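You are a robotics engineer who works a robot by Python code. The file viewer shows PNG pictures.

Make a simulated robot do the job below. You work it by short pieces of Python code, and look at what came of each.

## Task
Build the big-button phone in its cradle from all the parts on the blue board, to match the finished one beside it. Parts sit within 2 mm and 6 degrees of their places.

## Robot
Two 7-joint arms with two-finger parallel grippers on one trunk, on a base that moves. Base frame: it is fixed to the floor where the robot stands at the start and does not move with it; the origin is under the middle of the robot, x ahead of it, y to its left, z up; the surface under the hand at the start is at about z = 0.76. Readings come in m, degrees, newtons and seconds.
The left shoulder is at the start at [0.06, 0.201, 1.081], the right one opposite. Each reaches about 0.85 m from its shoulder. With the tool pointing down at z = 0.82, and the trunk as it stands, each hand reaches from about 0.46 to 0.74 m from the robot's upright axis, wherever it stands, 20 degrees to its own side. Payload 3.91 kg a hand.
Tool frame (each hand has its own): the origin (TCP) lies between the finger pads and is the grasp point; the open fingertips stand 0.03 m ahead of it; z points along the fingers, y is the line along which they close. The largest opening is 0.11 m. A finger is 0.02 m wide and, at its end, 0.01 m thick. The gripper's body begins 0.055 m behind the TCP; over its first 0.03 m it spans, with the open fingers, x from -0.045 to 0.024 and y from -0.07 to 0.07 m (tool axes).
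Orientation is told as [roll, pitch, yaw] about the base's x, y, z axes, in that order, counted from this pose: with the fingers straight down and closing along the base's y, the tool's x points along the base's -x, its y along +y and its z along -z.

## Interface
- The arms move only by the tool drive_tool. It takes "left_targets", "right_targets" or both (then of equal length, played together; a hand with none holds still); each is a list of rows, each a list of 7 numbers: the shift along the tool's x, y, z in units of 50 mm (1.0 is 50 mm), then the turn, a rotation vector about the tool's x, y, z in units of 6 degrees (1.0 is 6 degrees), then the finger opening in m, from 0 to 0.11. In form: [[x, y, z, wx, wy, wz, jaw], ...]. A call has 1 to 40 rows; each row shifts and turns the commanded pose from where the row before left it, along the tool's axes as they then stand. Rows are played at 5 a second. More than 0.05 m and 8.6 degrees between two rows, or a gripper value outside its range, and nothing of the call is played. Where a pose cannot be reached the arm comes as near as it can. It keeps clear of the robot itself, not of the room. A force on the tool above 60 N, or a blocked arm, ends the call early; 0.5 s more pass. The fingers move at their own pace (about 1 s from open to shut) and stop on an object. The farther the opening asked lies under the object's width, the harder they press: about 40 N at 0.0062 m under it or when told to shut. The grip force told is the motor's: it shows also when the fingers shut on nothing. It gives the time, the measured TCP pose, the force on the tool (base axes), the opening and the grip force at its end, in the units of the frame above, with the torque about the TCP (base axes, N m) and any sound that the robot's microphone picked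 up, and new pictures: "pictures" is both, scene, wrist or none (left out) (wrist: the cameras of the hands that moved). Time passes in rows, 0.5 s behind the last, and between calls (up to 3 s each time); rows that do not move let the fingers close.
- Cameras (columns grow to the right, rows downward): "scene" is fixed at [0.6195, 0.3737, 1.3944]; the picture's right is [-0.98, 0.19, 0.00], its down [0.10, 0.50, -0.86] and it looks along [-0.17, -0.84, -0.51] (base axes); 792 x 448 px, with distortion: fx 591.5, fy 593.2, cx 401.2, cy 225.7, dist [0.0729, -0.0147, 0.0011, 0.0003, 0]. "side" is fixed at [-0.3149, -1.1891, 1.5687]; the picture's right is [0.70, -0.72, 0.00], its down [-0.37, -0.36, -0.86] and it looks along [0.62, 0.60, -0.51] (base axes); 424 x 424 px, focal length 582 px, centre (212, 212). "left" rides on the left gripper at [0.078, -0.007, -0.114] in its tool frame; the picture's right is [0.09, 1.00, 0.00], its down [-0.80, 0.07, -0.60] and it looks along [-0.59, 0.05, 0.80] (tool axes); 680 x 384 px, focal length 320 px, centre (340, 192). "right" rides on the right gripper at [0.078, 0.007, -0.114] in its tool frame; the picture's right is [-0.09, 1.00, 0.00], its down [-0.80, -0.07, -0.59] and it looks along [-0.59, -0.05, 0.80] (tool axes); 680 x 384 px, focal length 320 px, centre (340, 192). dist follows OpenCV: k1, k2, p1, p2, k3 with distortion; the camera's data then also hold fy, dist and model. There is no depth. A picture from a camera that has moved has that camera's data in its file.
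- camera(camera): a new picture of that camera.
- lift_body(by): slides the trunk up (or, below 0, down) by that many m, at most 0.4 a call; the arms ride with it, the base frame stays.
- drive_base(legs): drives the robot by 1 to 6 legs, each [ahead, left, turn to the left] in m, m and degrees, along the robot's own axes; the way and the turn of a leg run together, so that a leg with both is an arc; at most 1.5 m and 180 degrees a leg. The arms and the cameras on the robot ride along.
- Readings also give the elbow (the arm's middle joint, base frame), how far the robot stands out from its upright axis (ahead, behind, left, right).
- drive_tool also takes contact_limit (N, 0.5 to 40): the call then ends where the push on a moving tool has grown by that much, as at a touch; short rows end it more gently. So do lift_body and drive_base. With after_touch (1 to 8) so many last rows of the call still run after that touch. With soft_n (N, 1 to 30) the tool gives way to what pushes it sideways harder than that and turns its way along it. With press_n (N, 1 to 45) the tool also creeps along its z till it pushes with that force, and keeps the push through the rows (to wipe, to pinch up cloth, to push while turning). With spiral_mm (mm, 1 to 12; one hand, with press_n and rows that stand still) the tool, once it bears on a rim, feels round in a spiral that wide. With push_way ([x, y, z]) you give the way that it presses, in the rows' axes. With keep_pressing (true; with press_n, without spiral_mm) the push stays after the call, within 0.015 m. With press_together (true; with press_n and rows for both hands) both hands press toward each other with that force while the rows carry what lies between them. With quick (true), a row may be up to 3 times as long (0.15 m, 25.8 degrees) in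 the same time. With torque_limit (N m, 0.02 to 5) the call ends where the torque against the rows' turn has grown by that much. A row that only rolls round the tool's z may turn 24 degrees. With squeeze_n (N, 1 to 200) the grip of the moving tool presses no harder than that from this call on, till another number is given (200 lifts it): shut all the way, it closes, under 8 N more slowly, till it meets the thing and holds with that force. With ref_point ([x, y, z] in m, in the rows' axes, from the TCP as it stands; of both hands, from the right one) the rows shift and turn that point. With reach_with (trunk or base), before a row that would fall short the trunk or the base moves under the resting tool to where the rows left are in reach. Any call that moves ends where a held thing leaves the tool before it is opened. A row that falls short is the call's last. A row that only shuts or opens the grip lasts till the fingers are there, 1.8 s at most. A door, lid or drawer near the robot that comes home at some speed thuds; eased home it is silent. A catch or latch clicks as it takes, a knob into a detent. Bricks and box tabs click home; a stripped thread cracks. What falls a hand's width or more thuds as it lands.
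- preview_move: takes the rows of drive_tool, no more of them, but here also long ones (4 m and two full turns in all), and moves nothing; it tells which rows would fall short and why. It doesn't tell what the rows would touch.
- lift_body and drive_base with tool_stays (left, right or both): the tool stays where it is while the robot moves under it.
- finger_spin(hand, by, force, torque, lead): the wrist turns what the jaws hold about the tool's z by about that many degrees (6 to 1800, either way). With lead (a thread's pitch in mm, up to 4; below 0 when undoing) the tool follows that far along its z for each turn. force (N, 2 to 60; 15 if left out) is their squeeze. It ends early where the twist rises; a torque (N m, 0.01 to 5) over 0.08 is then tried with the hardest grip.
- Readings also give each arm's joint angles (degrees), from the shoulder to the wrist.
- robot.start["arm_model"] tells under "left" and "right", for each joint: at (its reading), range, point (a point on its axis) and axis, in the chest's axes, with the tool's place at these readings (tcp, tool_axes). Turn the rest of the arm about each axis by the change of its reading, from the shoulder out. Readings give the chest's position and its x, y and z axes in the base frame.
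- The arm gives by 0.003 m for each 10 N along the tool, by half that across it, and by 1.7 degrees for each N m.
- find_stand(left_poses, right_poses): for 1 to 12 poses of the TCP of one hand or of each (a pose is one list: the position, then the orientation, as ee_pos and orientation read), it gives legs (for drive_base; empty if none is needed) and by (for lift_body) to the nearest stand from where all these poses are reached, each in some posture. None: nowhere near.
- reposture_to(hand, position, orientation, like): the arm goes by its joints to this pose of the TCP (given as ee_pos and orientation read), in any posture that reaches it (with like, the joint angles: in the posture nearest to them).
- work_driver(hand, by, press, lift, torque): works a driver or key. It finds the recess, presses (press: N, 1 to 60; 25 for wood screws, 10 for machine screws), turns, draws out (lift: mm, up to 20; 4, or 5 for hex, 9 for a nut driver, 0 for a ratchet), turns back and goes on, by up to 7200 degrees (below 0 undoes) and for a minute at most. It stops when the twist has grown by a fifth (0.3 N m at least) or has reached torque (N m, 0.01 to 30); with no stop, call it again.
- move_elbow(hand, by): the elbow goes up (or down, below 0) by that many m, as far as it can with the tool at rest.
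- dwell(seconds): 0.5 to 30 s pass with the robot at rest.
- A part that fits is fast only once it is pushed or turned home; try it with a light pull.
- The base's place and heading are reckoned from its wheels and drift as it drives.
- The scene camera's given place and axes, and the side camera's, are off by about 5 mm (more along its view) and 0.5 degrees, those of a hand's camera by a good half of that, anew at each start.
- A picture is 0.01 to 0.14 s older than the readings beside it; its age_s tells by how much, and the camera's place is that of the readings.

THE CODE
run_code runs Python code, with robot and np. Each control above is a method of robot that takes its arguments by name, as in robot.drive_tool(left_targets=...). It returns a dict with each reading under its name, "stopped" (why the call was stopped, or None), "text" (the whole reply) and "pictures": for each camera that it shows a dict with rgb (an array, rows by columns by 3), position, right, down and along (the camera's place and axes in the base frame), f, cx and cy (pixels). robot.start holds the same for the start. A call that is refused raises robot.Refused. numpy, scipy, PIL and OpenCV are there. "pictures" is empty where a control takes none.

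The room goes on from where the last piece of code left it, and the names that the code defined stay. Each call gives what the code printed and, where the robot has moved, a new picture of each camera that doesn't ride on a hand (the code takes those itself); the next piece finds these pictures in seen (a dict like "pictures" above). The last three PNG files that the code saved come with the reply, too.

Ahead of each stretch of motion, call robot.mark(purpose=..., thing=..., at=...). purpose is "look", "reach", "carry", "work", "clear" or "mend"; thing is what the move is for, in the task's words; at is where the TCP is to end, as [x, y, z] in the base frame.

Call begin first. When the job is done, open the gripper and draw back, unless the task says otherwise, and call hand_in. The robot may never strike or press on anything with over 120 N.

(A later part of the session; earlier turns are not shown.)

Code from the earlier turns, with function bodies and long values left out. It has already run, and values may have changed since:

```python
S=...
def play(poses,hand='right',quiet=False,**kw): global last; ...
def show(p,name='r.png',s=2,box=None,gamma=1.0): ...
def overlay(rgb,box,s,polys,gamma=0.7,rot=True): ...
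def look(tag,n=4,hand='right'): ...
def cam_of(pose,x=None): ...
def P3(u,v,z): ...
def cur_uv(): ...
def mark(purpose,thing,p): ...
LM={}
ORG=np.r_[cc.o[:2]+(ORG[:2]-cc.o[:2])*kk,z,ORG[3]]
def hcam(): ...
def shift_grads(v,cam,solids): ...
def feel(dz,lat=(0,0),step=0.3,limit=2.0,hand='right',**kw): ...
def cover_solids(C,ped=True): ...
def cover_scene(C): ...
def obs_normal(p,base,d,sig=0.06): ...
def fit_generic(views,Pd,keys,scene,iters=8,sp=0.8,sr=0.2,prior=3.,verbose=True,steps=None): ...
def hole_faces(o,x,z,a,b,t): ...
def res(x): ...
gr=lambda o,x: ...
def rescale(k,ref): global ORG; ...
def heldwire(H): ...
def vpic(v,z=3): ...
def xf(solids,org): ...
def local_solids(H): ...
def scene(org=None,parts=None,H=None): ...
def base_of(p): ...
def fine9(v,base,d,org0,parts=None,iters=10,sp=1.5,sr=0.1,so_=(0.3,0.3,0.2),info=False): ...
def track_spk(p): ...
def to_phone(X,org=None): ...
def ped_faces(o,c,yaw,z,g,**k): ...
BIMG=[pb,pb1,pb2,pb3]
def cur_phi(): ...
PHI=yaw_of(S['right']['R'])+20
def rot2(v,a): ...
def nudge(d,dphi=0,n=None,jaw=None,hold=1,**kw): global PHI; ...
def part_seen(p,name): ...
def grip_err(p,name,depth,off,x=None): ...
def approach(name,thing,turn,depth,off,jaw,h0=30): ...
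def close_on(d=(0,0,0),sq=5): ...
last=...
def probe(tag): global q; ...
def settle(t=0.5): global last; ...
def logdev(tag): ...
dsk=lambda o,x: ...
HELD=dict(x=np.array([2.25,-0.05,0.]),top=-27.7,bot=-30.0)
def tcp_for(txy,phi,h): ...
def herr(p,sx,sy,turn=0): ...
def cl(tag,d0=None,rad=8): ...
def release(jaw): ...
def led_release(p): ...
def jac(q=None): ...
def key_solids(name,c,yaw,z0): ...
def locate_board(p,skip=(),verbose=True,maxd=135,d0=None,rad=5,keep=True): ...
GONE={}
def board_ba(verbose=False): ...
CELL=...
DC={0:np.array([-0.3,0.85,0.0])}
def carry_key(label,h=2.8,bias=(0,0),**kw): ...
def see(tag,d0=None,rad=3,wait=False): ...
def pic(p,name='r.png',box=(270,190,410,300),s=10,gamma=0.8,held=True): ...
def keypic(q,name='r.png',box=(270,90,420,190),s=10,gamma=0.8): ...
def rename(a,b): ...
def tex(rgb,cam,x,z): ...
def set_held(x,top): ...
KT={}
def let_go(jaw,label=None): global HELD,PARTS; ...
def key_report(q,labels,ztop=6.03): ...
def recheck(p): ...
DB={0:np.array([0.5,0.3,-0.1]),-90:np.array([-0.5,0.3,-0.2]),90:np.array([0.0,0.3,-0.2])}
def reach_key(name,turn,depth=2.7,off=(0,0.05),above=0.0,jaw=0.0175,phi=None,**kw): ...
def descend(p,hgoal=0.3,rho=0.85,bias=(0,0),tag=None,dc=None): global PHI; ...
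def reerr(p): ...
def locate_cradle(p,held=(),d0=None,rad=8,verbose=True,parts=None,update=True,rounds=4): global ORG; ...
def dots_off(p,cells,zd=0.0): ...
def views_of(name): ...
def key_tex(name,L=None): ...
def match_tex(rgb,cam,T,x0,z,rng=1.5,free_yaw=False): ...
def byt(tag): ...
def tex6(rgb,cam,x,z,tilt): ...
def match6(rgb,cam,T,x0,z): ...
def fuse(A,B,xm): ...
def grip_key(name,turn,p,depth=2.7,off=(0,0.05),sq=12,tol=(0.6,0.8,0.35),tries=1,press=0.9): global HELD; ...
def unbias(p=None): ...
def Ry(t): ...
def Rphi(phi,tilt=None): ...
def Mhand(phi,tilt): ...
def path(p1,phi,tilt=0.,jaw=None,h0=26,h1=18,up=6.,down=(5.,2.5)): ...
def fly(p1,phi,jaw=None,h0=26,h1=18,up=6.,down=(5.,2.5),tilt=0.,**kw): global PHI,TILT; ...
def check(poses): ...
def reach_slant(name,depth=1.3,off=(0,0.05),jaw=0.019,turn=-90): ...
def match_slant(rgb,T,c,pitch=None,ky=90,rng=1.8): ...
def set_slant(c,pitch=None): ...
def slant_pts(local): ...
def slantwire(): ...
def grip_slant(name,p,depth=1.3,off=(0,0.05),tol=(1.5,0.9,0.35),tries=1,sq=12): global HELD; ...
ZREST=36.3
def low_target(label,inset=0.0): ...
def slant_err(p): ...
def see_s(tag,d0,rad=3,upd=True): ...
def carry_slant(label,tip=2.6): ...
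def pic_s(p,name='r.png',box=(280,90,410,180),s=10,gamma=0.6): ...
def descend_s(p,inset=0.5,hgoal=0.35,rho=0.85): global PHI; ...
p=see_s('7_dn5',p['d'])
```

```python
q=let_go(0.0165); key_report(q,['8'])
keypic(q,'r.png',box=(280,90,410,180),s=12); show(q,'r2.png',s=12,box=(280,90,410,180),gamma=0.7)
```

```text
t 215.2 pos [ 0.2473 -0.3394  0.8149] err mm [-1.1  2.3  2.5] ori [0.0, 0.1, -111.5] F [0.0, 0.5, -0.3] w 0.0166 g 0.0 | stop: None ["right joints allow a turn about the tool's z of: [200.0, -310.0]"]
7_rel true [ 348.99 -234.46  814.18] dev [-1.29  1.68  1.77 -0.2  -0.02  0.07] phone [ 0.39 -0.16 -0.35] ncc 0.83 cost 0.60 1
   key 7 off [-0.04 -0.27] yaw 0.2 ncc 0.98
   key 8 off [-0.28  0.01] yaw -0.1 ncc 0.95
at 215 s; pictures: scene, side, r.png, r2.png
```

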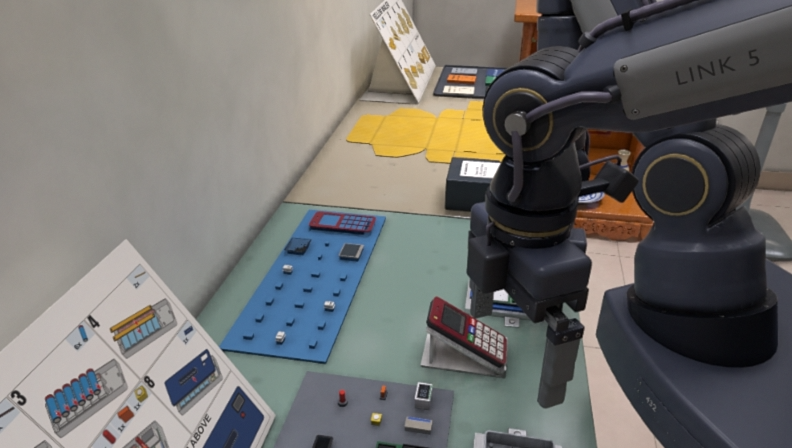

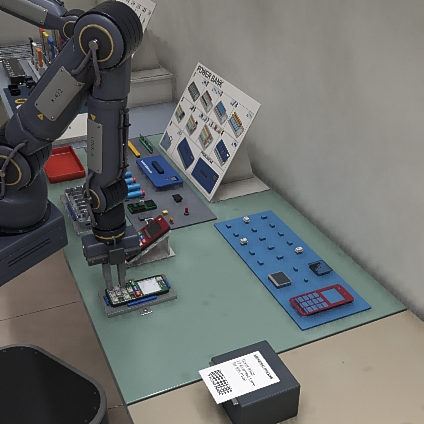

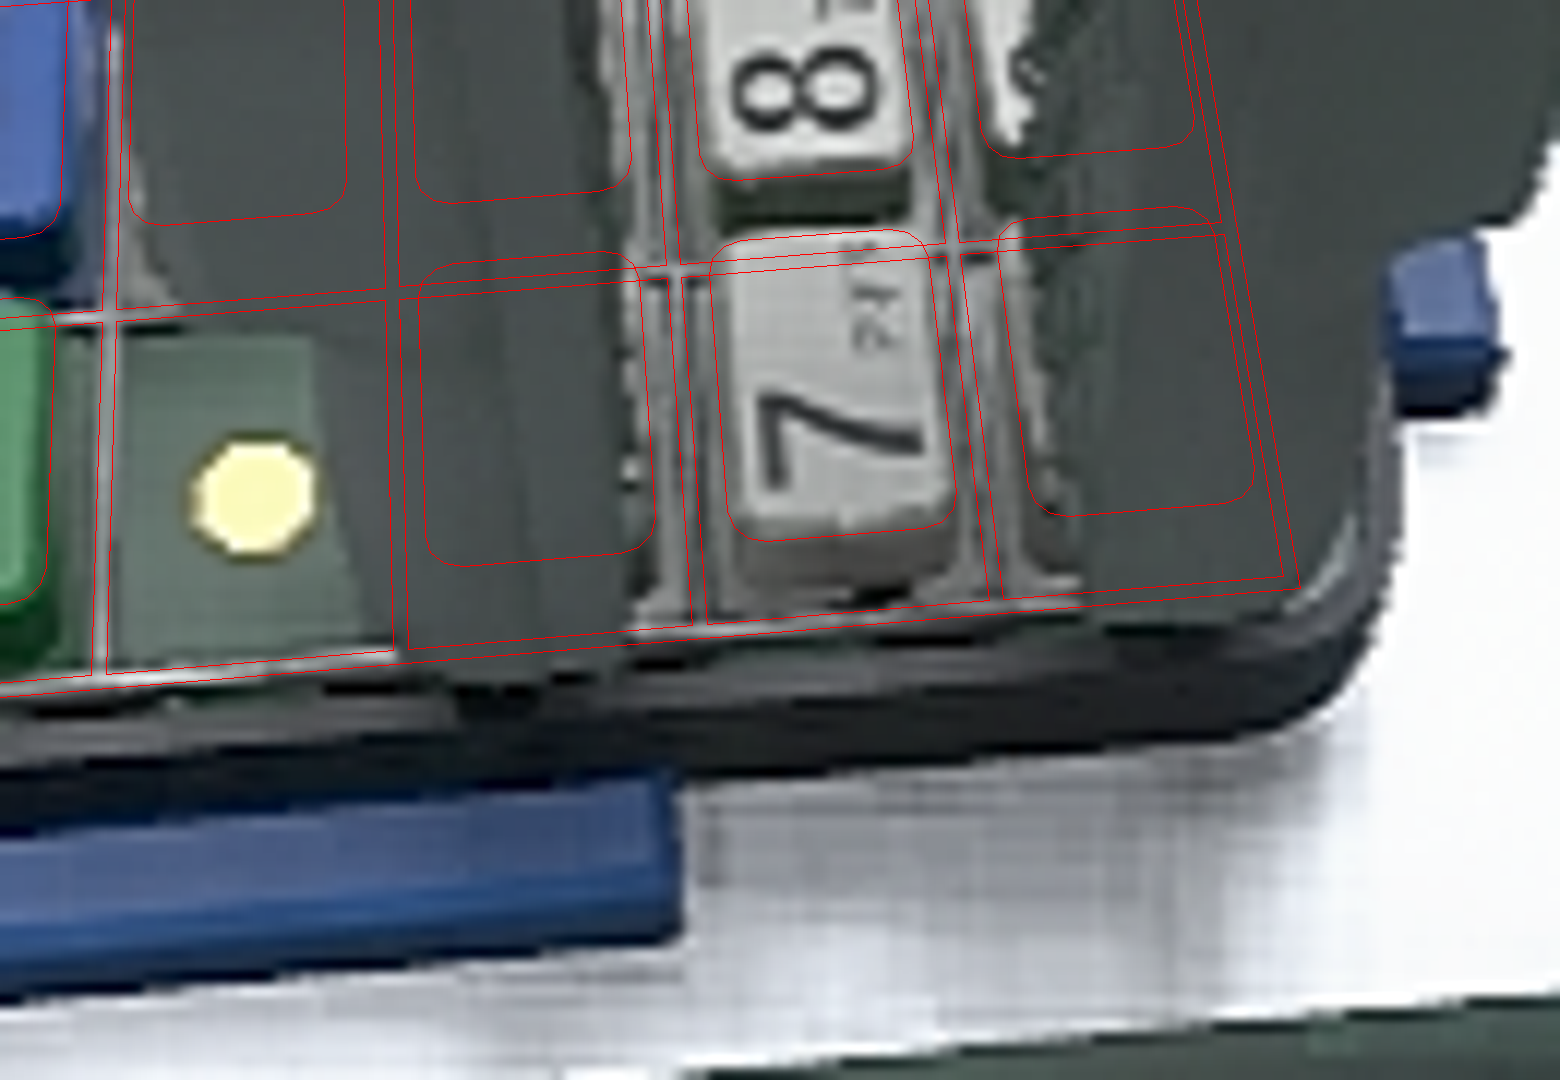

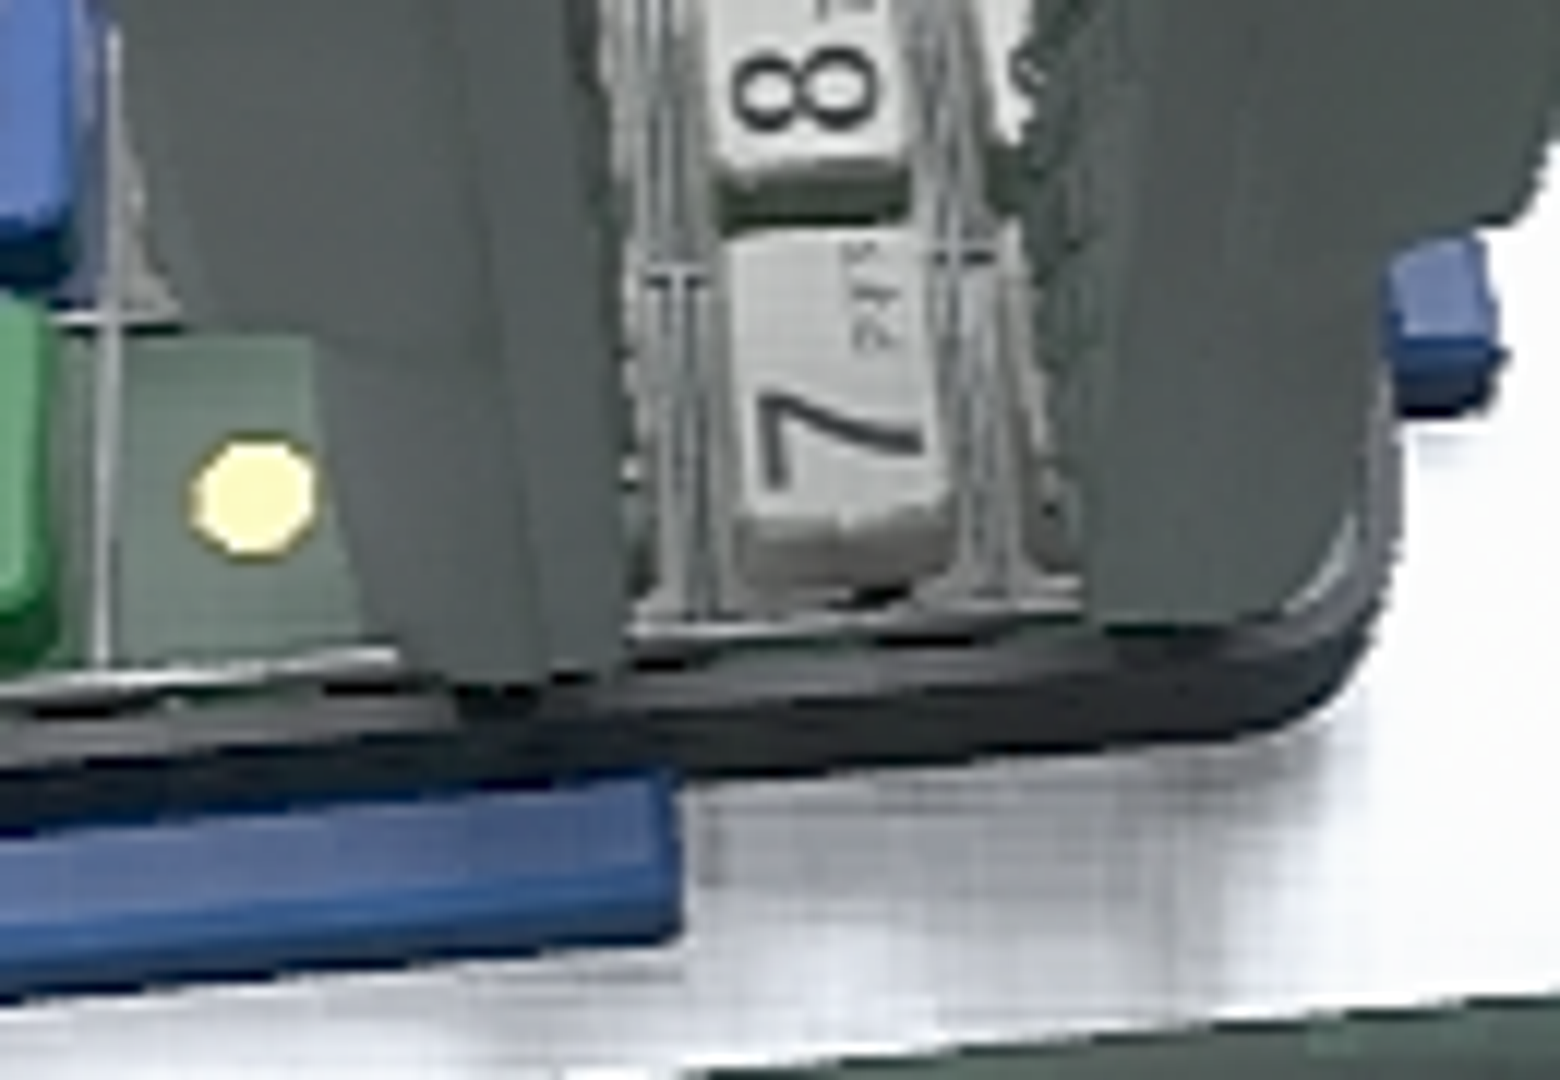

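```python
def tilt_report(q,labels,ztop=6.18):
    cam=cam_of(q['pose']); org=q['org']
    for k in labels:
        c=place(np.array([CELL[k]]),org[:2],org[3])[0]; v,c6,c2=match6(q['rgb'],cam,KT[k],np.r_[c,org[3]],org[2]+ztop)
        print('   key',k,'off',(to_phone(v[:2],org)-CELL[k]).round(2),'tilt about u,v',v[2:],'ncc',c6,c2)
tilt_report(q,['7','8']); tilt_report(byt('4_rel'),['4','5']); tilt_report(byt('*_rel'),['*','0']); tilt_report(byt('6_rel'),['6','5','4','2','8'])
```

```text
key 7 off [-0.05 -0.22] tilt about u,v [-1.33  0.19] ncc 0.983 0.983
   key 8 off [-0.26  0.12] tilt about u,v [ 0. -0.] ncc 0.954 0.954
   key 4 off [-0.19 -0.14] tilt about u,v [-1.09 -0.71] ncc 0.967 0.966
   key 5 off [ 0.09 -0.08] tilt about u,v [-0.38 -0.12] ncc 0.977 0.976
   key * off [0.12 0.26] tilt about u,v [-1.02 -1.09] ncc 0.978 0.978
   key 0 off [-0.09 -0.01] tilt about u,v [ 0.15 -0.43] ncc 0.994 0.994
   key 6 off [ 0.02 -0.17] tilt about u,v [-2.07  0.49] ncc 0.962 0.96
   key 5 off [ 0.08 -0.12] tilt about u,v [-1.58 -1.34] ncc 0.988 0.988
   key 4 off [-0.23 -0.15] tilt about u,v [-3.76 -1.22] ncc 0.976 0.975
   key 2 off [0.27 0.05] tilt about u,v [-0.8   0.12] ncc 0.967 0.967
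   key 8 off [-0.32  0.2 ] tilt about u,v [-0.57 -0.15] ncc 0.974 0.974
at 215 s; pictures: none, as the robot has not moved
```

```python
DB[-90]=np.array([-0.4,0.3,1.6])
p,e=reach_slant('1',depth=1.35)
q=grip_slant('1',p,depth=1.35,tol=(1.5,0.9,0.45))
overlay(q['rgb'],(300,100,390,165),10,slantwire(),0.7).save('r2.png')
assert HELD.get('name')=='1' and 0.0080<last['right_width']<0.0100 and 0.9<30+HELD['top']<2.2
DC[-90]=np.array([-1.3,1.9,1.7])
p=carry_slant('1'); pic_s(p)
```

```text
t 218.7 pos [ 0.6637 -0.3472  0.8077] err mm [-0.6  3.2  2.8] ori [-0.1, 10.0, -111.5] F [0.0, 0.4, -0.2] w 0.0195 g 0.1 | stop: None ["right joints allow a turn about the tool's z of: [110.0, -290.0]"]
1_at true [ 743.36 -100.78  807.06] dev [-0.77  1.31  2.19 -0.02  0.03 -0.06] n 4 rms 0.37 dropped ['p#']
to go [ 0.51 -1.05 -0.59] ['1', 'pMENU', 'p8', 'p6'] [-0.03 -0.02 -1.22]
1_at2 true [ 743.64 -101.44  805.73] dev [-0.92  1.48  1.25 -0.02  0.05 -0.13] n 4 rms 0.18 dropped ['p#']
   to go [ 0.24 -0.45  0.73]
not closing [  0.3103081    0.29473469 -27.85072286]
Traceback (most recent call last):
  File "code159", line 4, in <module>
    overlay(q['rgb'],(300,100,390,165),10,slantwire(),0.7).save('r2.png')
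                                          ~~~~~~~~~^^
  File "code150", line 15, in slantwire
    P=rect(a,b,r_) if r_ else rect(a,b); P=np.vstack([P,P[:1]]); out.append((hcam().proj(slant_pts(np.c_[P,np.full(len(P),z)])),col))
                                                                                         ~~~~~~~~~^^^^^^^^^^^^^^^^^^^^^^^^^^^^
  File "code150", line 11, in slant_pts
    def slant_pts(local): return HELD['c']+np.asarray(local,float)@Ry(HELD['pitch']).T
                                 ~~~~^^^^^
KeyError: 'c'
at 219 s; pictures: scene, side
```

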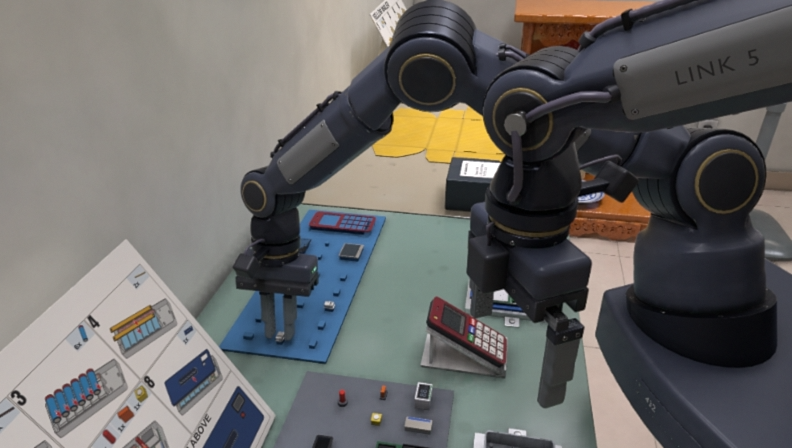

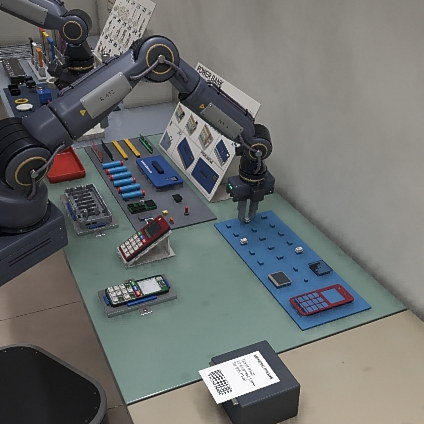

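```python
p=byt('1_at2'); LM['p#']['n']=0; locate_board(p,d0=p['d'],rad=3); print(list(p['obs']),(LM['p#']['x'][:2]-GONE['#']['x'][:2]).round(2),grip_err(p,'1',1.35,(0,0.05),LM['1']['x']).round(2))
DB[-90]=np.array([-0.7,0.9,1.7])
q=grip_slant('1',p,depth=1.35,tol=(1.5,0.9,0.45))
if HELD.get('name')=='1': overlay(q['rgb'],(300,100,390,165),10,slantwire(),0.7).save('r2.png')
```

```text
1_at2 true [ 743.71 -101.24  806.26] dev [-0.85  1.68  1.78  0.01 -0.03  0.  ] n 3 rms 0.54  
['1', 'p6', 'p#'] [-0.35 -0.24] [ 0.14 -0.67  0.2 ]
t 220.9 pos [ 0.6638 -0.3489  0.8072] err mm [-0.7  2.5  2.7] ori [-0.3, 10.1, -111.5] F [0.0, -0.2, -0.3] w 0.0088 g 15.1 | stop: None ["right joints allow a turn about the tool's z of: [110.0, -290.0]"]
1_held true [ 744.5  -102.26  806.43] dev [-0.06  0.65  1.96  0.    0.    0.01] n 2 rms 0.02  
in hand: before [  0.49   0.23 -28.14] after [ -0.32  -0.51 -28.69] label [ -0.12  -0.16 -28.69] ncc 0.97 pitch, roll [-13.7   2.2] -> x -0.19 depth 1.44
at 221 s; pictures: scene, side, r2.png
```

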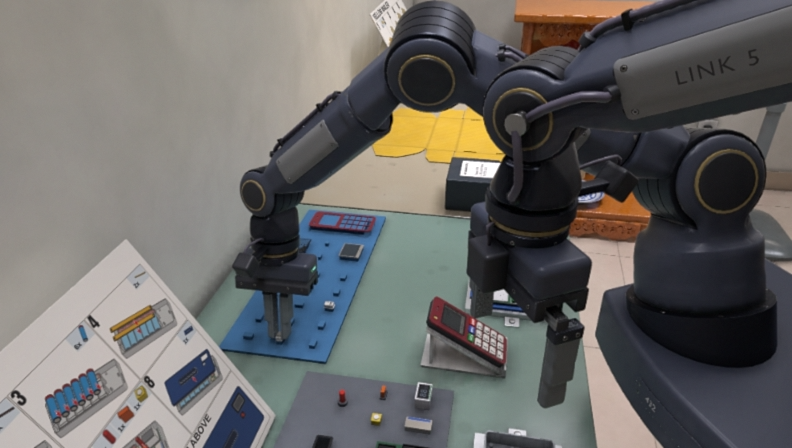

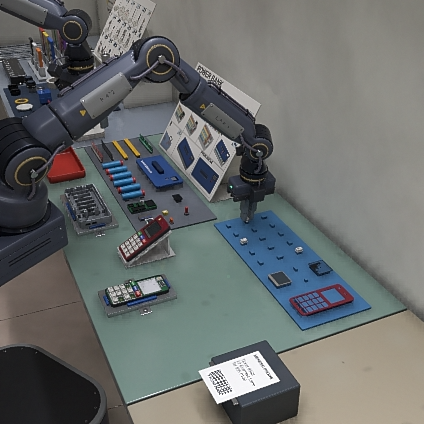

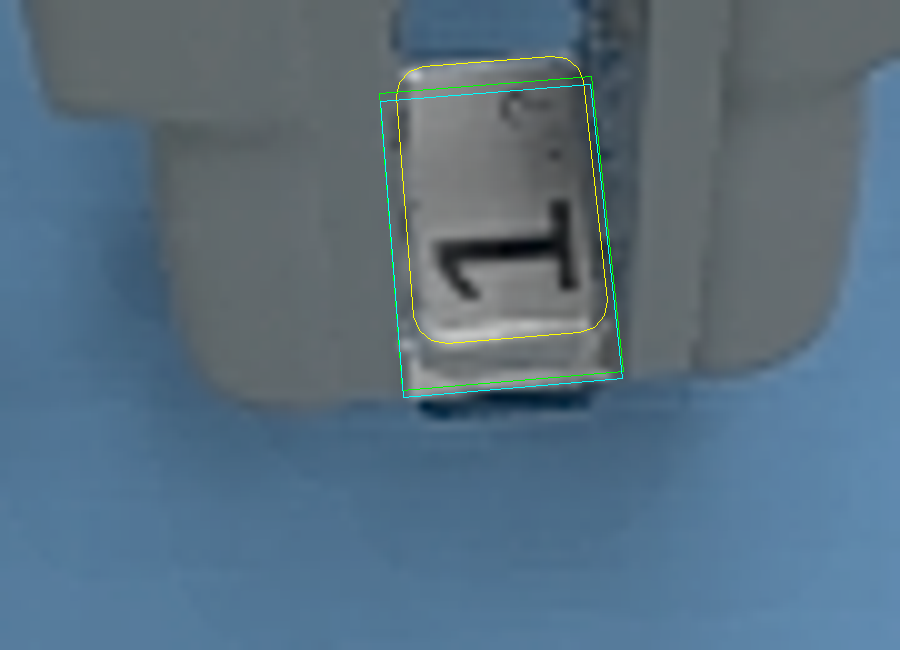

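```python
print('before closing',match_slant(p['rgb'],HELD['T'],[0.4,0.2,-28.0]))
set_slant([-0.12-0.55*0.45,-0.05,-28.24])
def carry_slant(label,tip=2.6):
    HELD['label']=label; phi=ORG[3]-90; dc=DC[-90]
    set_slant(HELD['c']-[-0.2,0,0.35]); lp=slant_pts([-7.9,0,-6.35]); t=np.r_[low_target(label,0.6)-rot2(lp[:2],phi),ORG[2]+ZREST]
    mark('carry','key %s to its cell in the phone'%label,P3(*t)); a0=match_slant(HELD['img']['rgb'],HELD['T'],HELD['c'],rng=0.9)[2]
    s=S['right']; play([(s['p']+[0,0,0.005],s['R'],s['jaw'])],quiet=True)
    q=look(label+'_up'); c,cc,ang=match_slant(q['rgb'],HELD['T'],HELD['c'],rng=0.9); print('lifted: label',c.round(2),'ncc %.2f'%cc,np.round(ang,1),last['right_width'])
    if cc<0.85 or abs(ang[0]-a0[0])>4 or abs(c[0]-HELD['c'][0])>0.6: show(q,'r.png',s=10,box=(300,100,390,175)); raise RuntimeError('key moved')
    fly(t+[0,0,tip]-dc,phi,up=0,h0=30)
    return see_s(label+'_pre',dc,rad=6)
DC[-90]=np.array([-1.3,1.9,1.7])
p=carry_slant('1'); pic_s(p)
```

```text
before closing (array([  0.3425694 ,   0.45991991, -28.        ]), np.float64(0.9801380315735362), (np.float64(-12.161192814660183), np.float64(0.595055523138224)))
lifted: label [ -0.17  -0.16 -28.59] ncc 0.96 [-13.7   2.4] 0.0088
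t 224.6 pos [ 0.2686 -0.3491  0.8169] err mm [-2.3  4.   2. ] ori [0.0, 0.1, -111.4] F [-0.9, -0.7, 0.4] w 0.0088 g 14.8 | stop: None ["right joints allow a turn about the tool's z of: [200.0, -310.0]"]
1_pre true [ 373.18 -237.82  816.68] dev [-2.17  1.33  1.79 -0.17 -0.1   0.03] phone [ 0.35 -0.07 -0.38] ncc 0.83 cost 0.61 1
   label [ -0.22  -0.15 -28.59] ncc 0.97 pitch, roll [-13.1   0.9]
   low edge to go (u,v), height, dyaw [ 1.    1.23  2.94 -0.19] tips over keys 2.69
at 225 s; pictures: scene, side, r.png
```

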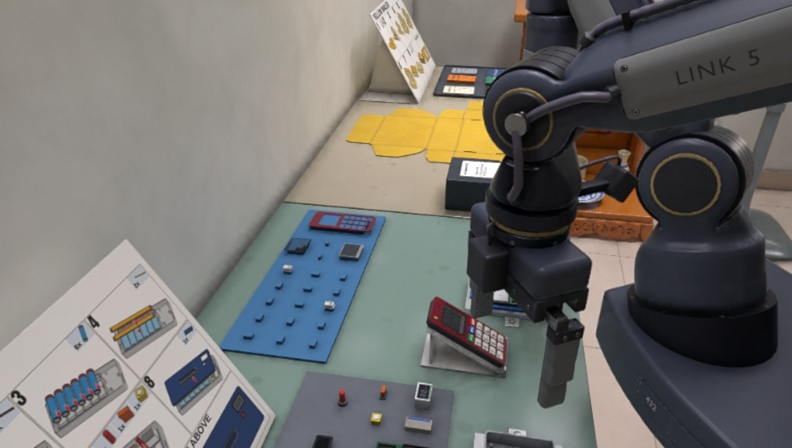

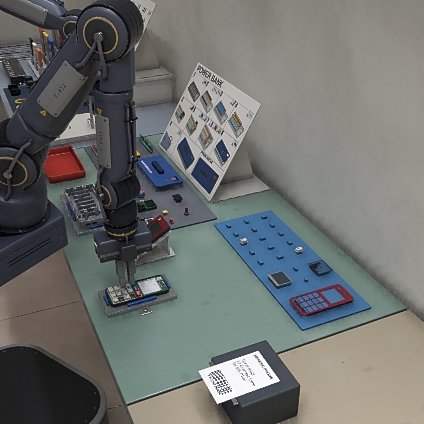

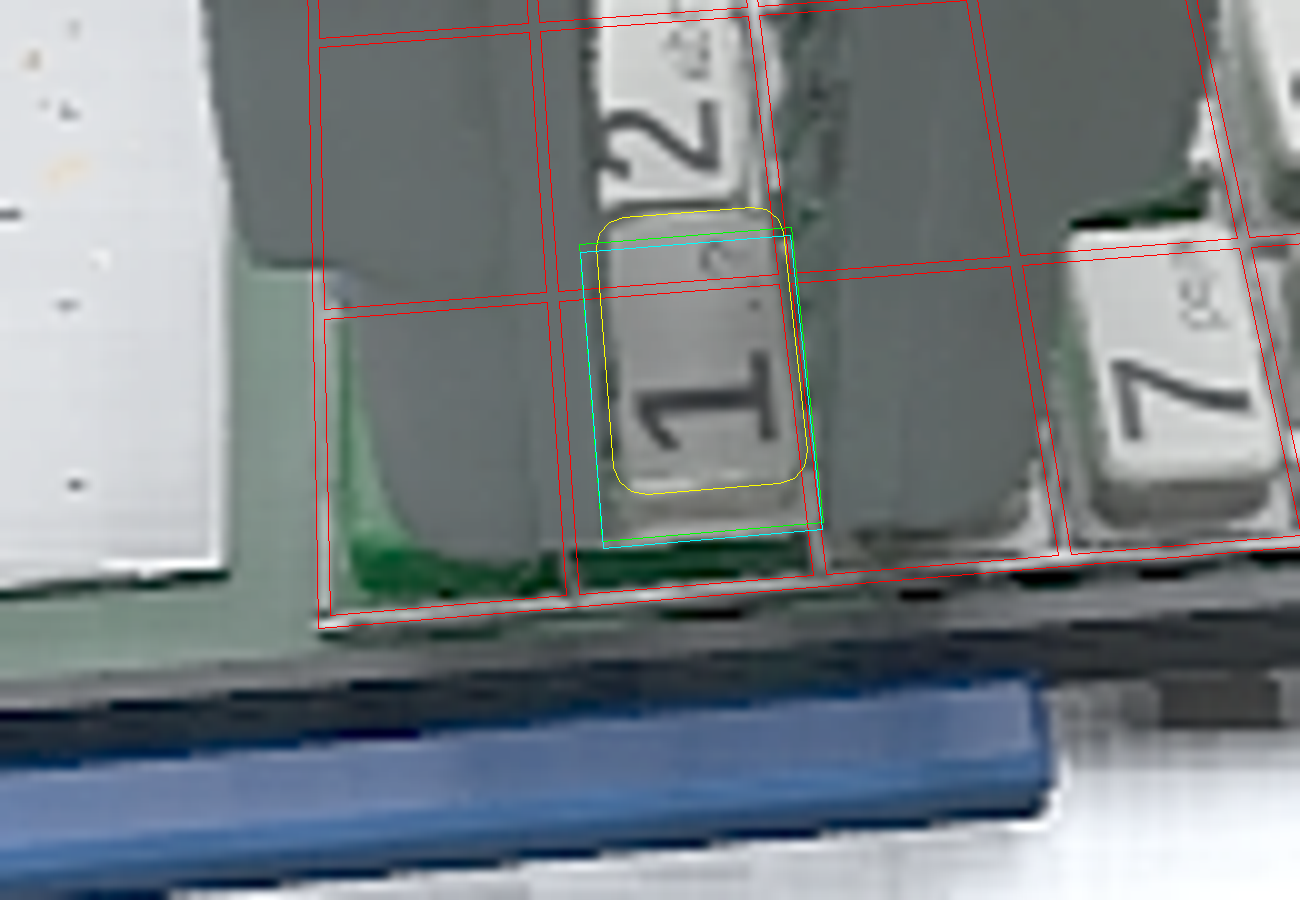

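```python
p=descend_s(p,inset=0.6,hgoal=0.35,rho=0.8); tilt_report(p,['7'])
```

```text
t 225.6 pos [ 0.2712 -0.3508  0.8149] err mm [-0.7  2.1  2.6] ori [-0.1, -0.1, -111.3] F [-0.6, 0.1, 0.1] w 0.0088 g 15.6 | stop: None ["right joints allow a turn about the tool's z of: [200.0, -310.0]"]
1_dn true [ 374.38 -236.94  814.57] dev [-1.78  1.7   2.26 -0.19 -0.11  0.03] phone [ 0.36 -0.09 -0.38] ncc 0.78 cost 0.61 0
   label [ -0.22  -0.15 -28.59] ncc 0.97 pitch, roll [-13.1   0.6]
   low edge to go (u,v), height, dyaw [-0.21  0.32  0.83 -0.2 ] tips over keys 0.58
   key 7 off [-0.02 -0.25] tilt about u,v [ 0.44 -0.03] ncc 0.982 0.982
at 226 s; pictures: scene, side
```

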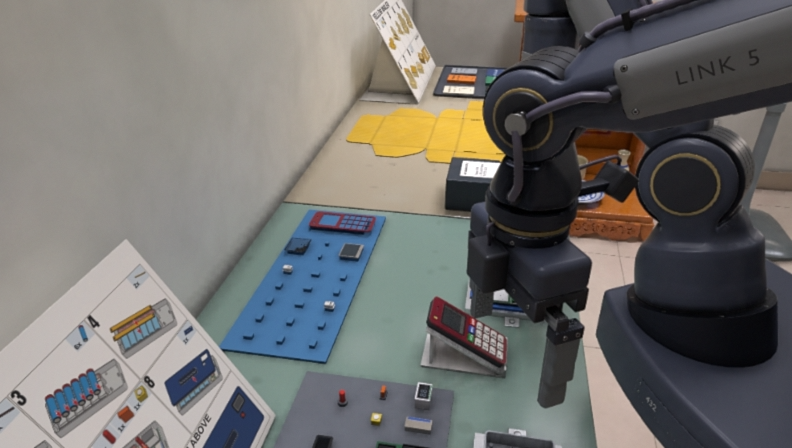

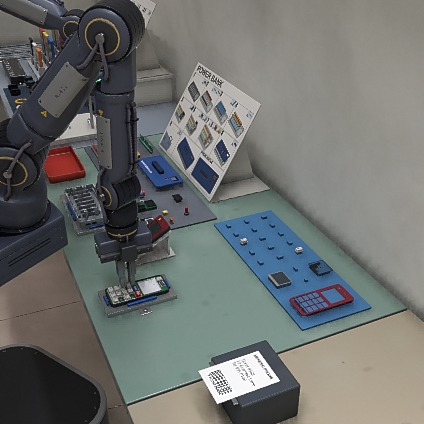

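```python
def tuck(p,extra=0.5,hgoal=0.25):
    e=p['err']; c=cur_uv(); s=S['right']; dz=min(0,max(hgoal-e[2],0.0-p['tip'])); eh=rot2(e[:2],-PHI)
    a=rot2((0,eh[1]*0.8),PHI); b=rot2((eh[0]-extra,eh[1]*0.8),PHI)
    play([(P3(*x),s['R'],s['jaw']) for x in [c+np.r_[a,dz],c+np.r_[b,dz]]])
    return see_s(HELD['label']+'_dn2',p['d'])
p=tuck(p)
```

```text
t 226.2 pos [ 0.2714 -0.3505  0.8145] err mm [-0.6  1.6  2.8] ori [-0.1, -0.1, -111.3] F [-0.1, -2.0, 2.6] w 0.0088 g 15.4 | stop: None ["right joints allow a turn about the tool's z of: [200.0, -310.0]"]
1_dn2 true [ 374.41 -236.57  814.22] dev [-1.6   1.25  2.49 -0.18 -0.08  0.02] phone [ 0.34 -0.09 -0.37] ncc 0.82 cost 0.61 0
   label [ -0.22  -0.15 -28.59] ncc 0.97 pitch, roll [-13.   1.]
   low edge to go (u,v), height, dyaw [-0.27 -0.02  0.48 -0.15] tips over keys 0.23
at 226 s; pictures: scene, side
```

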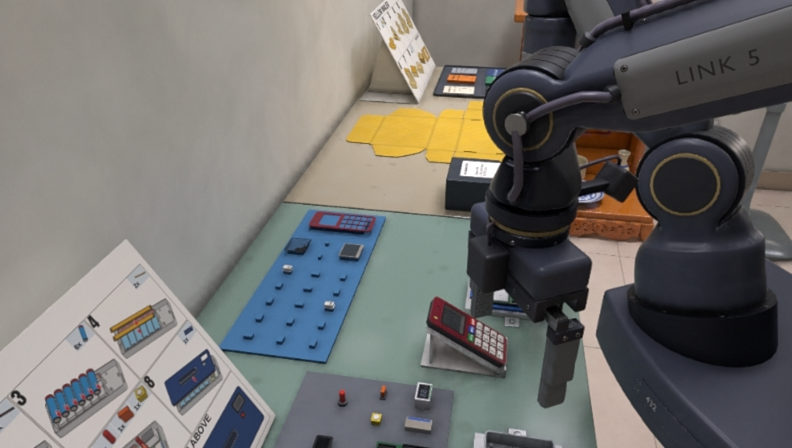

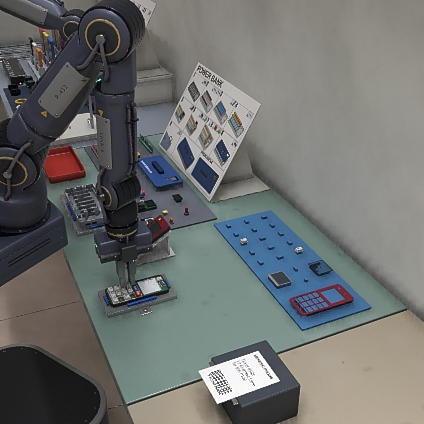

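```python
q=let_go(0.0165); tilt_report(q,['1','2'])
keypic(q,'r.png',box=(280,90,410,180),s=10)
```

```text
t 226.8 pos [ 0.2709 -0.3488  0.8141] err mm [-1.1  3.3  2.4] ori [-0.1, -0.1, -111.3] F [-0.1, 0.0, 2.3] w 0.0166 g 0.1 | stop: None ["right joints allow a turn about the tool's z of: [200.0, -310.0]"]
1_rel true [ 374.47 -236.03  813.73] dev [-1.54  1.8   2.01 -0.14 -0.05  0.03] phone [ 0.41 -0.12 -0.35] ncc 0.81 cost 0.61 1
   key 1 off [-0.43 -0.07] yaw 0.0 ncc 0.98
   key 1 off [-0.42 -0.03] tilt about u,v [-1.64  0.28] ncc 0.982 0.981
   key 2 off [ 0.26 -0.01] tilt about u,v [0.01 0.82] ncc 0.958 0.958
at 227 s; pictures: scene, side, r.png
```

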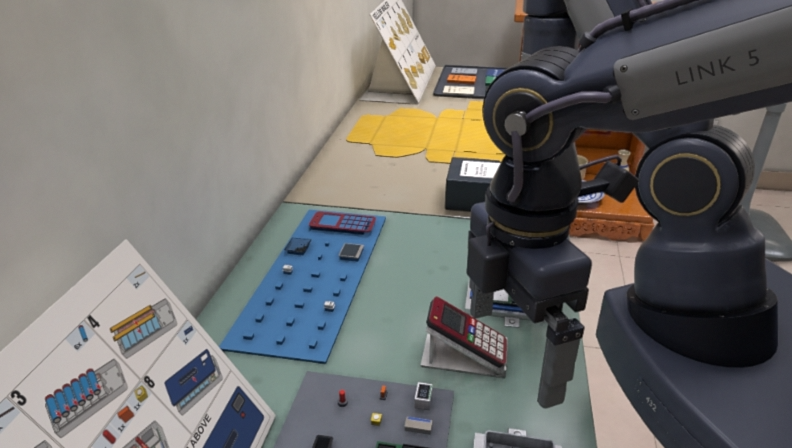

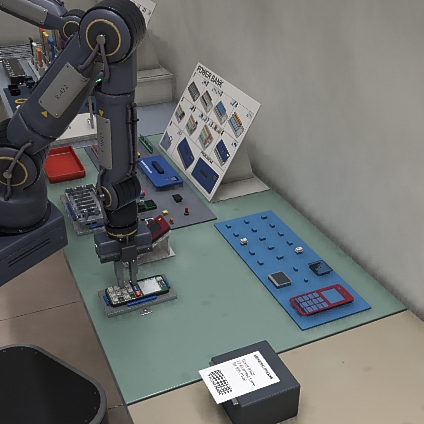

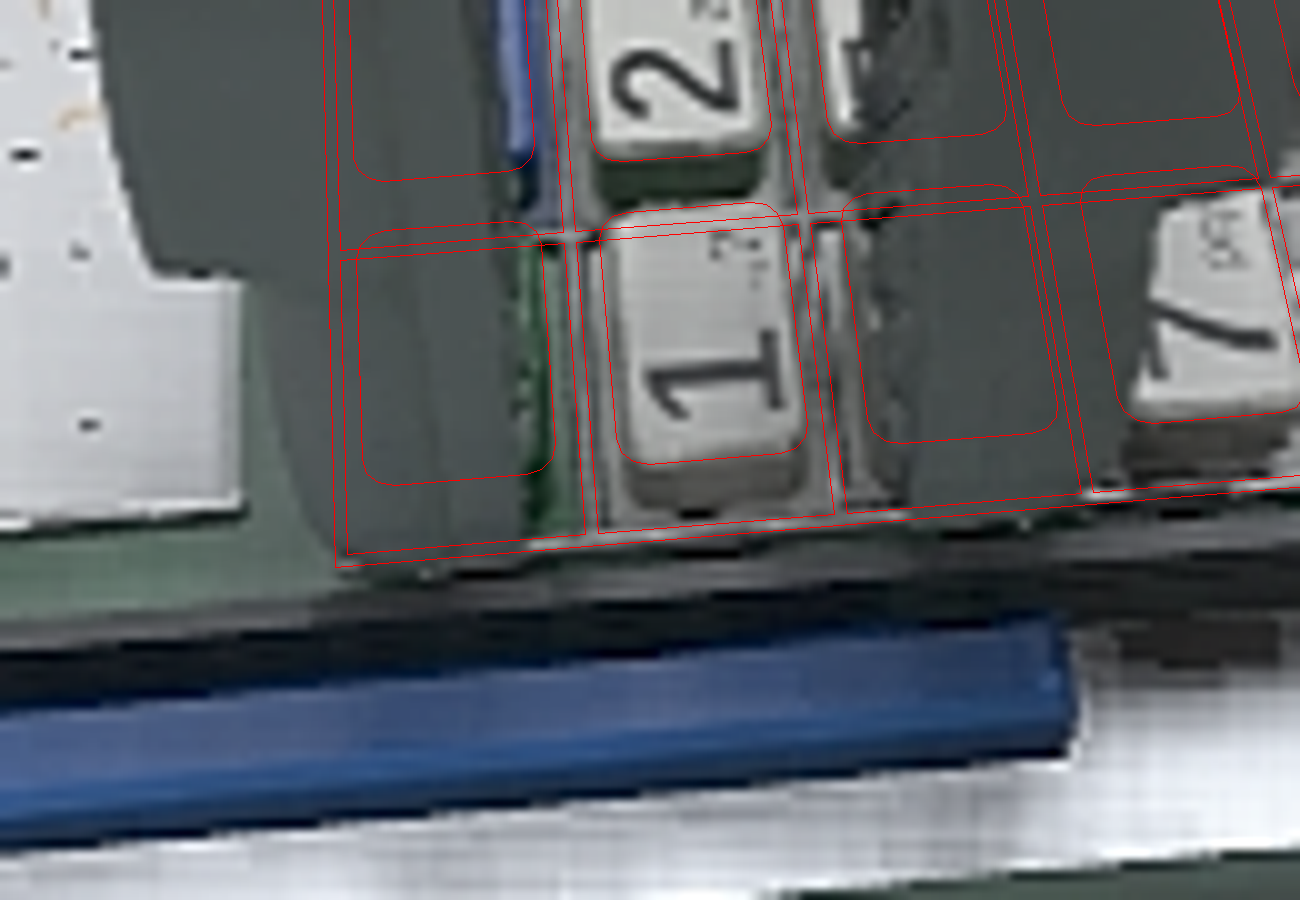

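```python
LM['p#']['x'][:2]=GONE['#']['x'][:2]
for im in BIMG: im['obs'].pop('p#',None)
DB[0]=np.array([0.2,1.0,1.6])
p,e=reach_slant('3',depth=1.4)
q=grip_slant('3',p,depth=1.4,tol=(1.5,1.0,0.45))
if HELD.get('name')=='3': overlay(q['rgb'],(300,100,390,165),10,slantwire(),0.7).save('r2.png')
show(p,'r.png',s=2,box=(0,0,680,300))
```

```text
t 230.8 pos [ 0.5893 -0.4094  0.8061] err mm [-0.4  1.3  1.3] ori [0.0, 10.0, -21.3] F [0.1, -0.4, -0.1] w 0.0189 g 0.0 | stop: None ["right joints allow a turn about the tool's z of: [210.0, -190.0]"]
3_at true [ 694.24 -183.05  806.33] dev [-0.41  1.22  1.5   0.08 -0.02  0.03] n 5 rms 0.13  
to go [ 0.67 -0.24  0.09] ['3', 'p2', 'p4', 'p6', 'pCALL'] [ 0.06  0.02 -0.15]
t 232.3 pos [ 0.589  -0.4089  0.8057] err mm [-0.7  1.8  0.9] ori [0.1, 10.3, -21.4] F [-0.9, -0.3, 0.8] w 0.0084 g 22.1 | stop: None ["right joints allow a turn about the tool's z of: [210.0, -190.0]"]
3_held true [ 693.79 -182.56  805.94] dev [-0.86  1.71  1.11  0.05  0.   -0.02] n 4 rms 0.07  
in hand: before [  0.66  -0.17 -28.38] after [  1.11  -0.65 -27.92] label [  0.13   0.06 -27.92] ncc 0.94 pitch, roll [-10.    1.4] -> x 0.13 depth 2.08
at 232 s; pictures: scene, side, r2.png, r.png
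```

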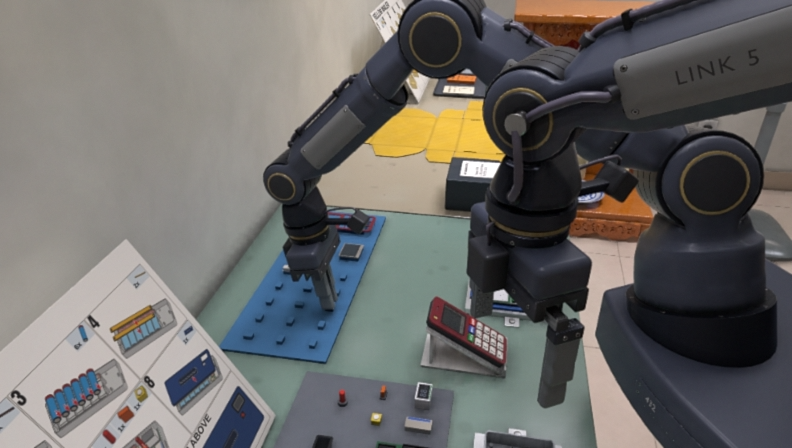

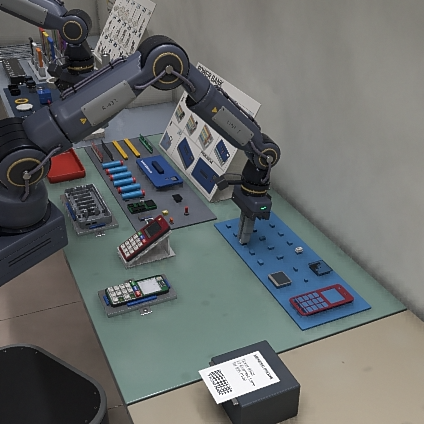

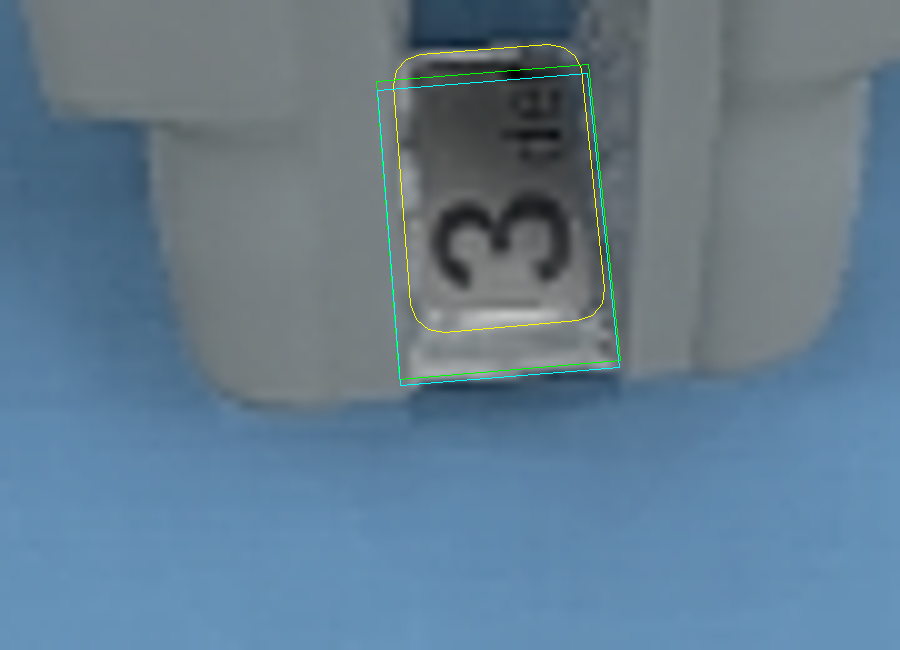

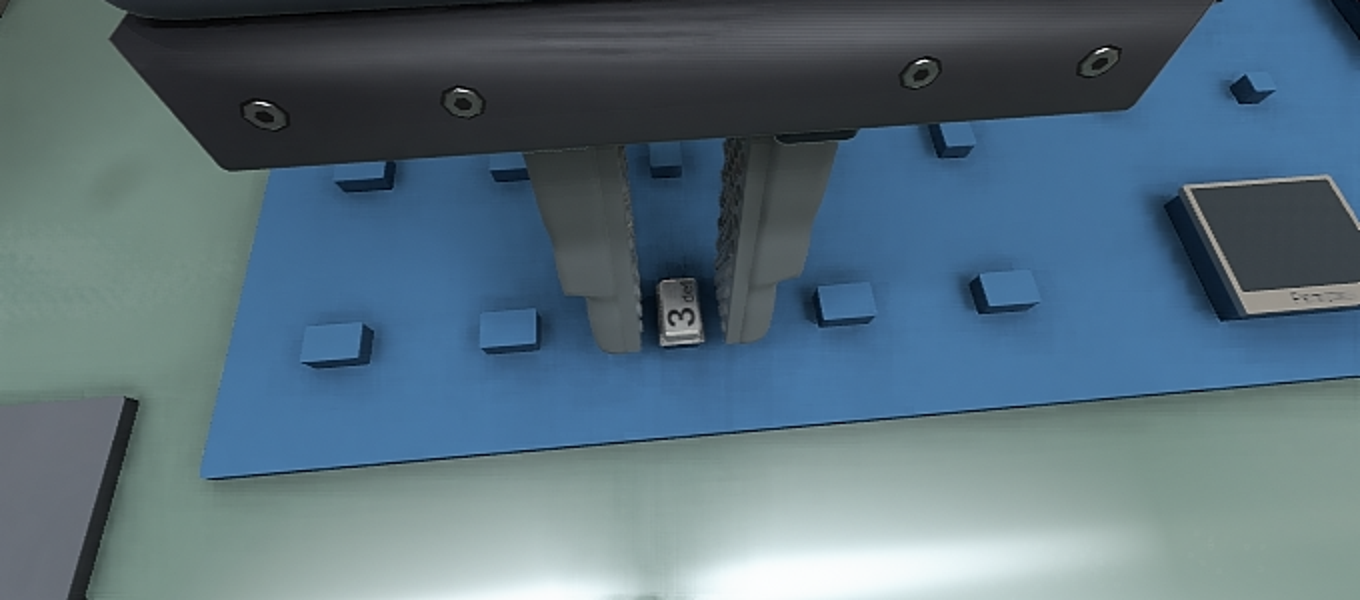

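```python
set_slant([0.23,0.03,-28.1]); DC[-90]=np.array([-1.6,1.8,1.9])
p=carry_slant('3'); pic_s(p,box=(280,80,410,170))
```

```text
lifted: label [  0.4    0.03 -28.45] ncc 0.94 [-11.6   2.2] 0.0084
t 236.6 pos [ 0.2584 -0.3821  0.8172] err mm [-0.2  2.9  2.5] ori [-0.1, 0.1, -111.4] F [0.2, -0.6, -0.5] w 0.0084 g 21.8 | stop: None ["right joints allow a turn about the tool's z of: [210.0, -360.0]"]
3_pre true [ 373.41 -270.7   816.72] dev [-1.26  2.68  2.04 -0.19 -0.03 -0.09] phone [ 0.37  0.17 -0.39] ncc 0.80 cost 0.59 1
   label [  0.34   0.03 -28.45] ncc 0.97 pitch, roll [-13.3   0.2]
   low edge to go (u,v), height, dyaw [-0.21 -0.06  3.13 -0.02] tips over keys 2.74
at 237 s; pictures: scene, side, r.png
```

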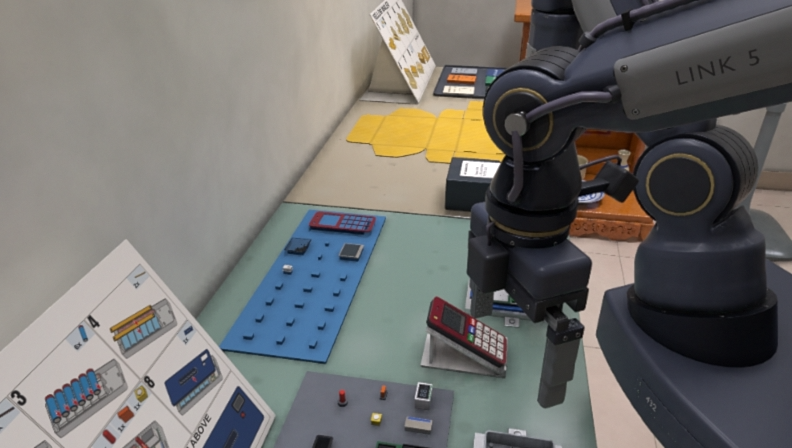

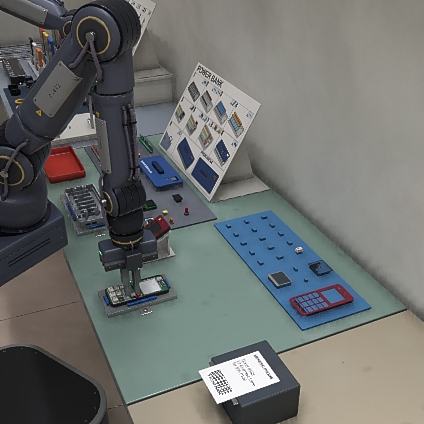

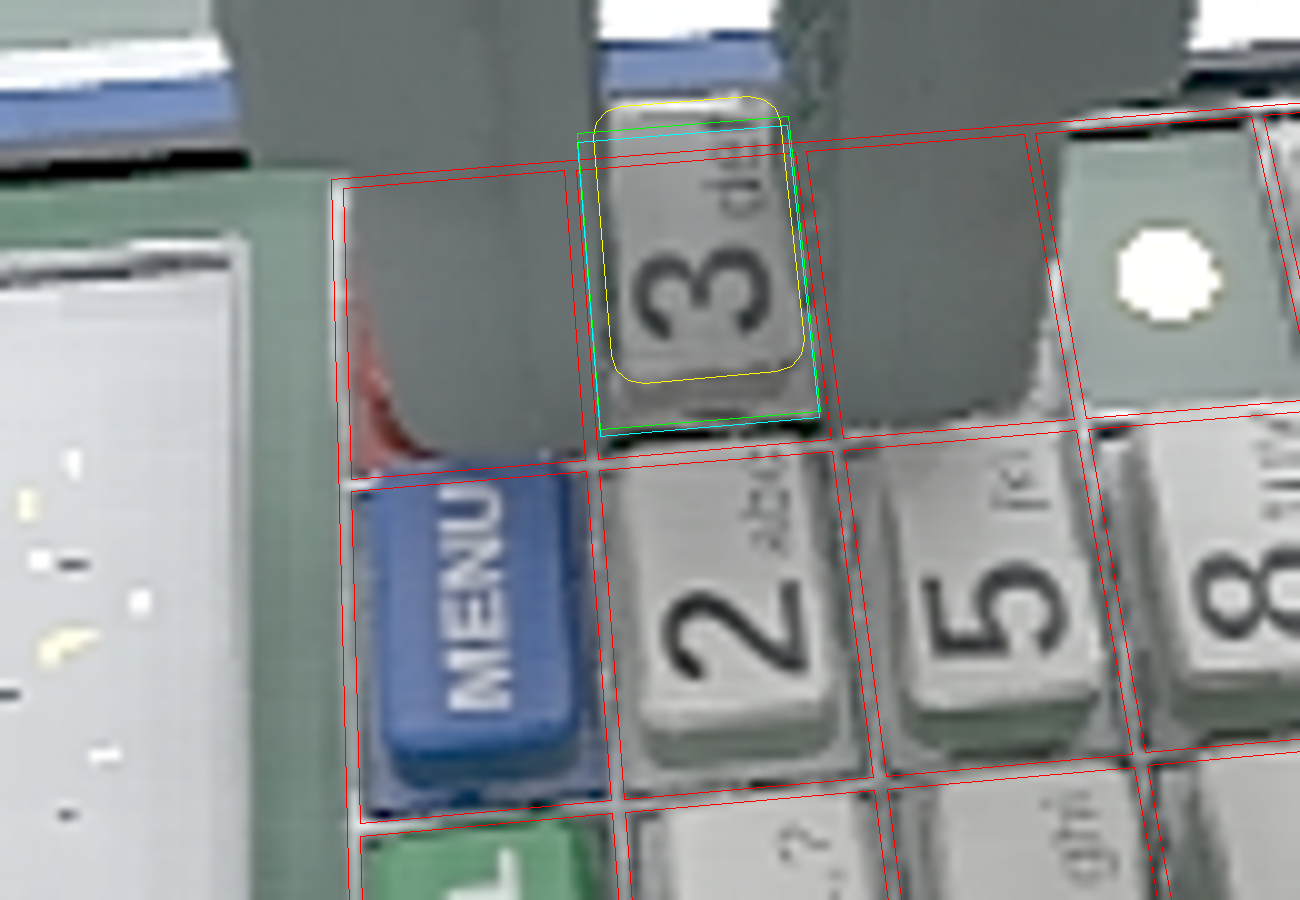

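```python
tilt_report(p,['1','2','4','7','CALL'])
p=descend_s(p,inset=0.6,hgoal=0.35,rho=0.8)
```

```text
key 1 off [-0.38 -0.  ] tilt about u,v [0.02 0.02] ncc 0.986 0.986
   key 2 off [ 0.32 -0.05] tilt about u,v [-0.72  0.7 ] ncc 0.957 0.956
   key 4 off [-0.19 -0.2 ] tilt about u,v [-2.31 -1.04] ncc 0.976 0.975
   key 7 off [ 0.03 -0.23] tilt about u,v [-0.86 -0.31] ncc 0.99 0.99
   key CALL off [0.17 0.26] tilt about u,v [ 0.07 -0.52] ncc 0.984 0.984
t 237.8 pos [ 0.256  -0.3827  0.8156] err mm [-2.3  2.7  3.5] ori [0.0, 0.1, -111.4] F [0.9, 0.1, 2.4] w 0.0084 g 21.4 | stop: None ["right joints allow a turn about the tool's z of: [280.0, -360.0]"]
3_dn true [ 372.85 -271.28  813.89] dev [-1.66  2.59  1.82 -0.19 -0.03  0.02] phone [ 0.35  0.19 -0.38] ncc 0.82 cost 0.59 0
   label [  0.34   0.03 -28.45] ncc 0.97 pitch, roll [-14.    0.9]
   low edge to go (u,v), height, dyaw [ 0.34  0.59  0.29 -0.05] tips over keys -0.09
at 238 s; pictures: scene, side
```

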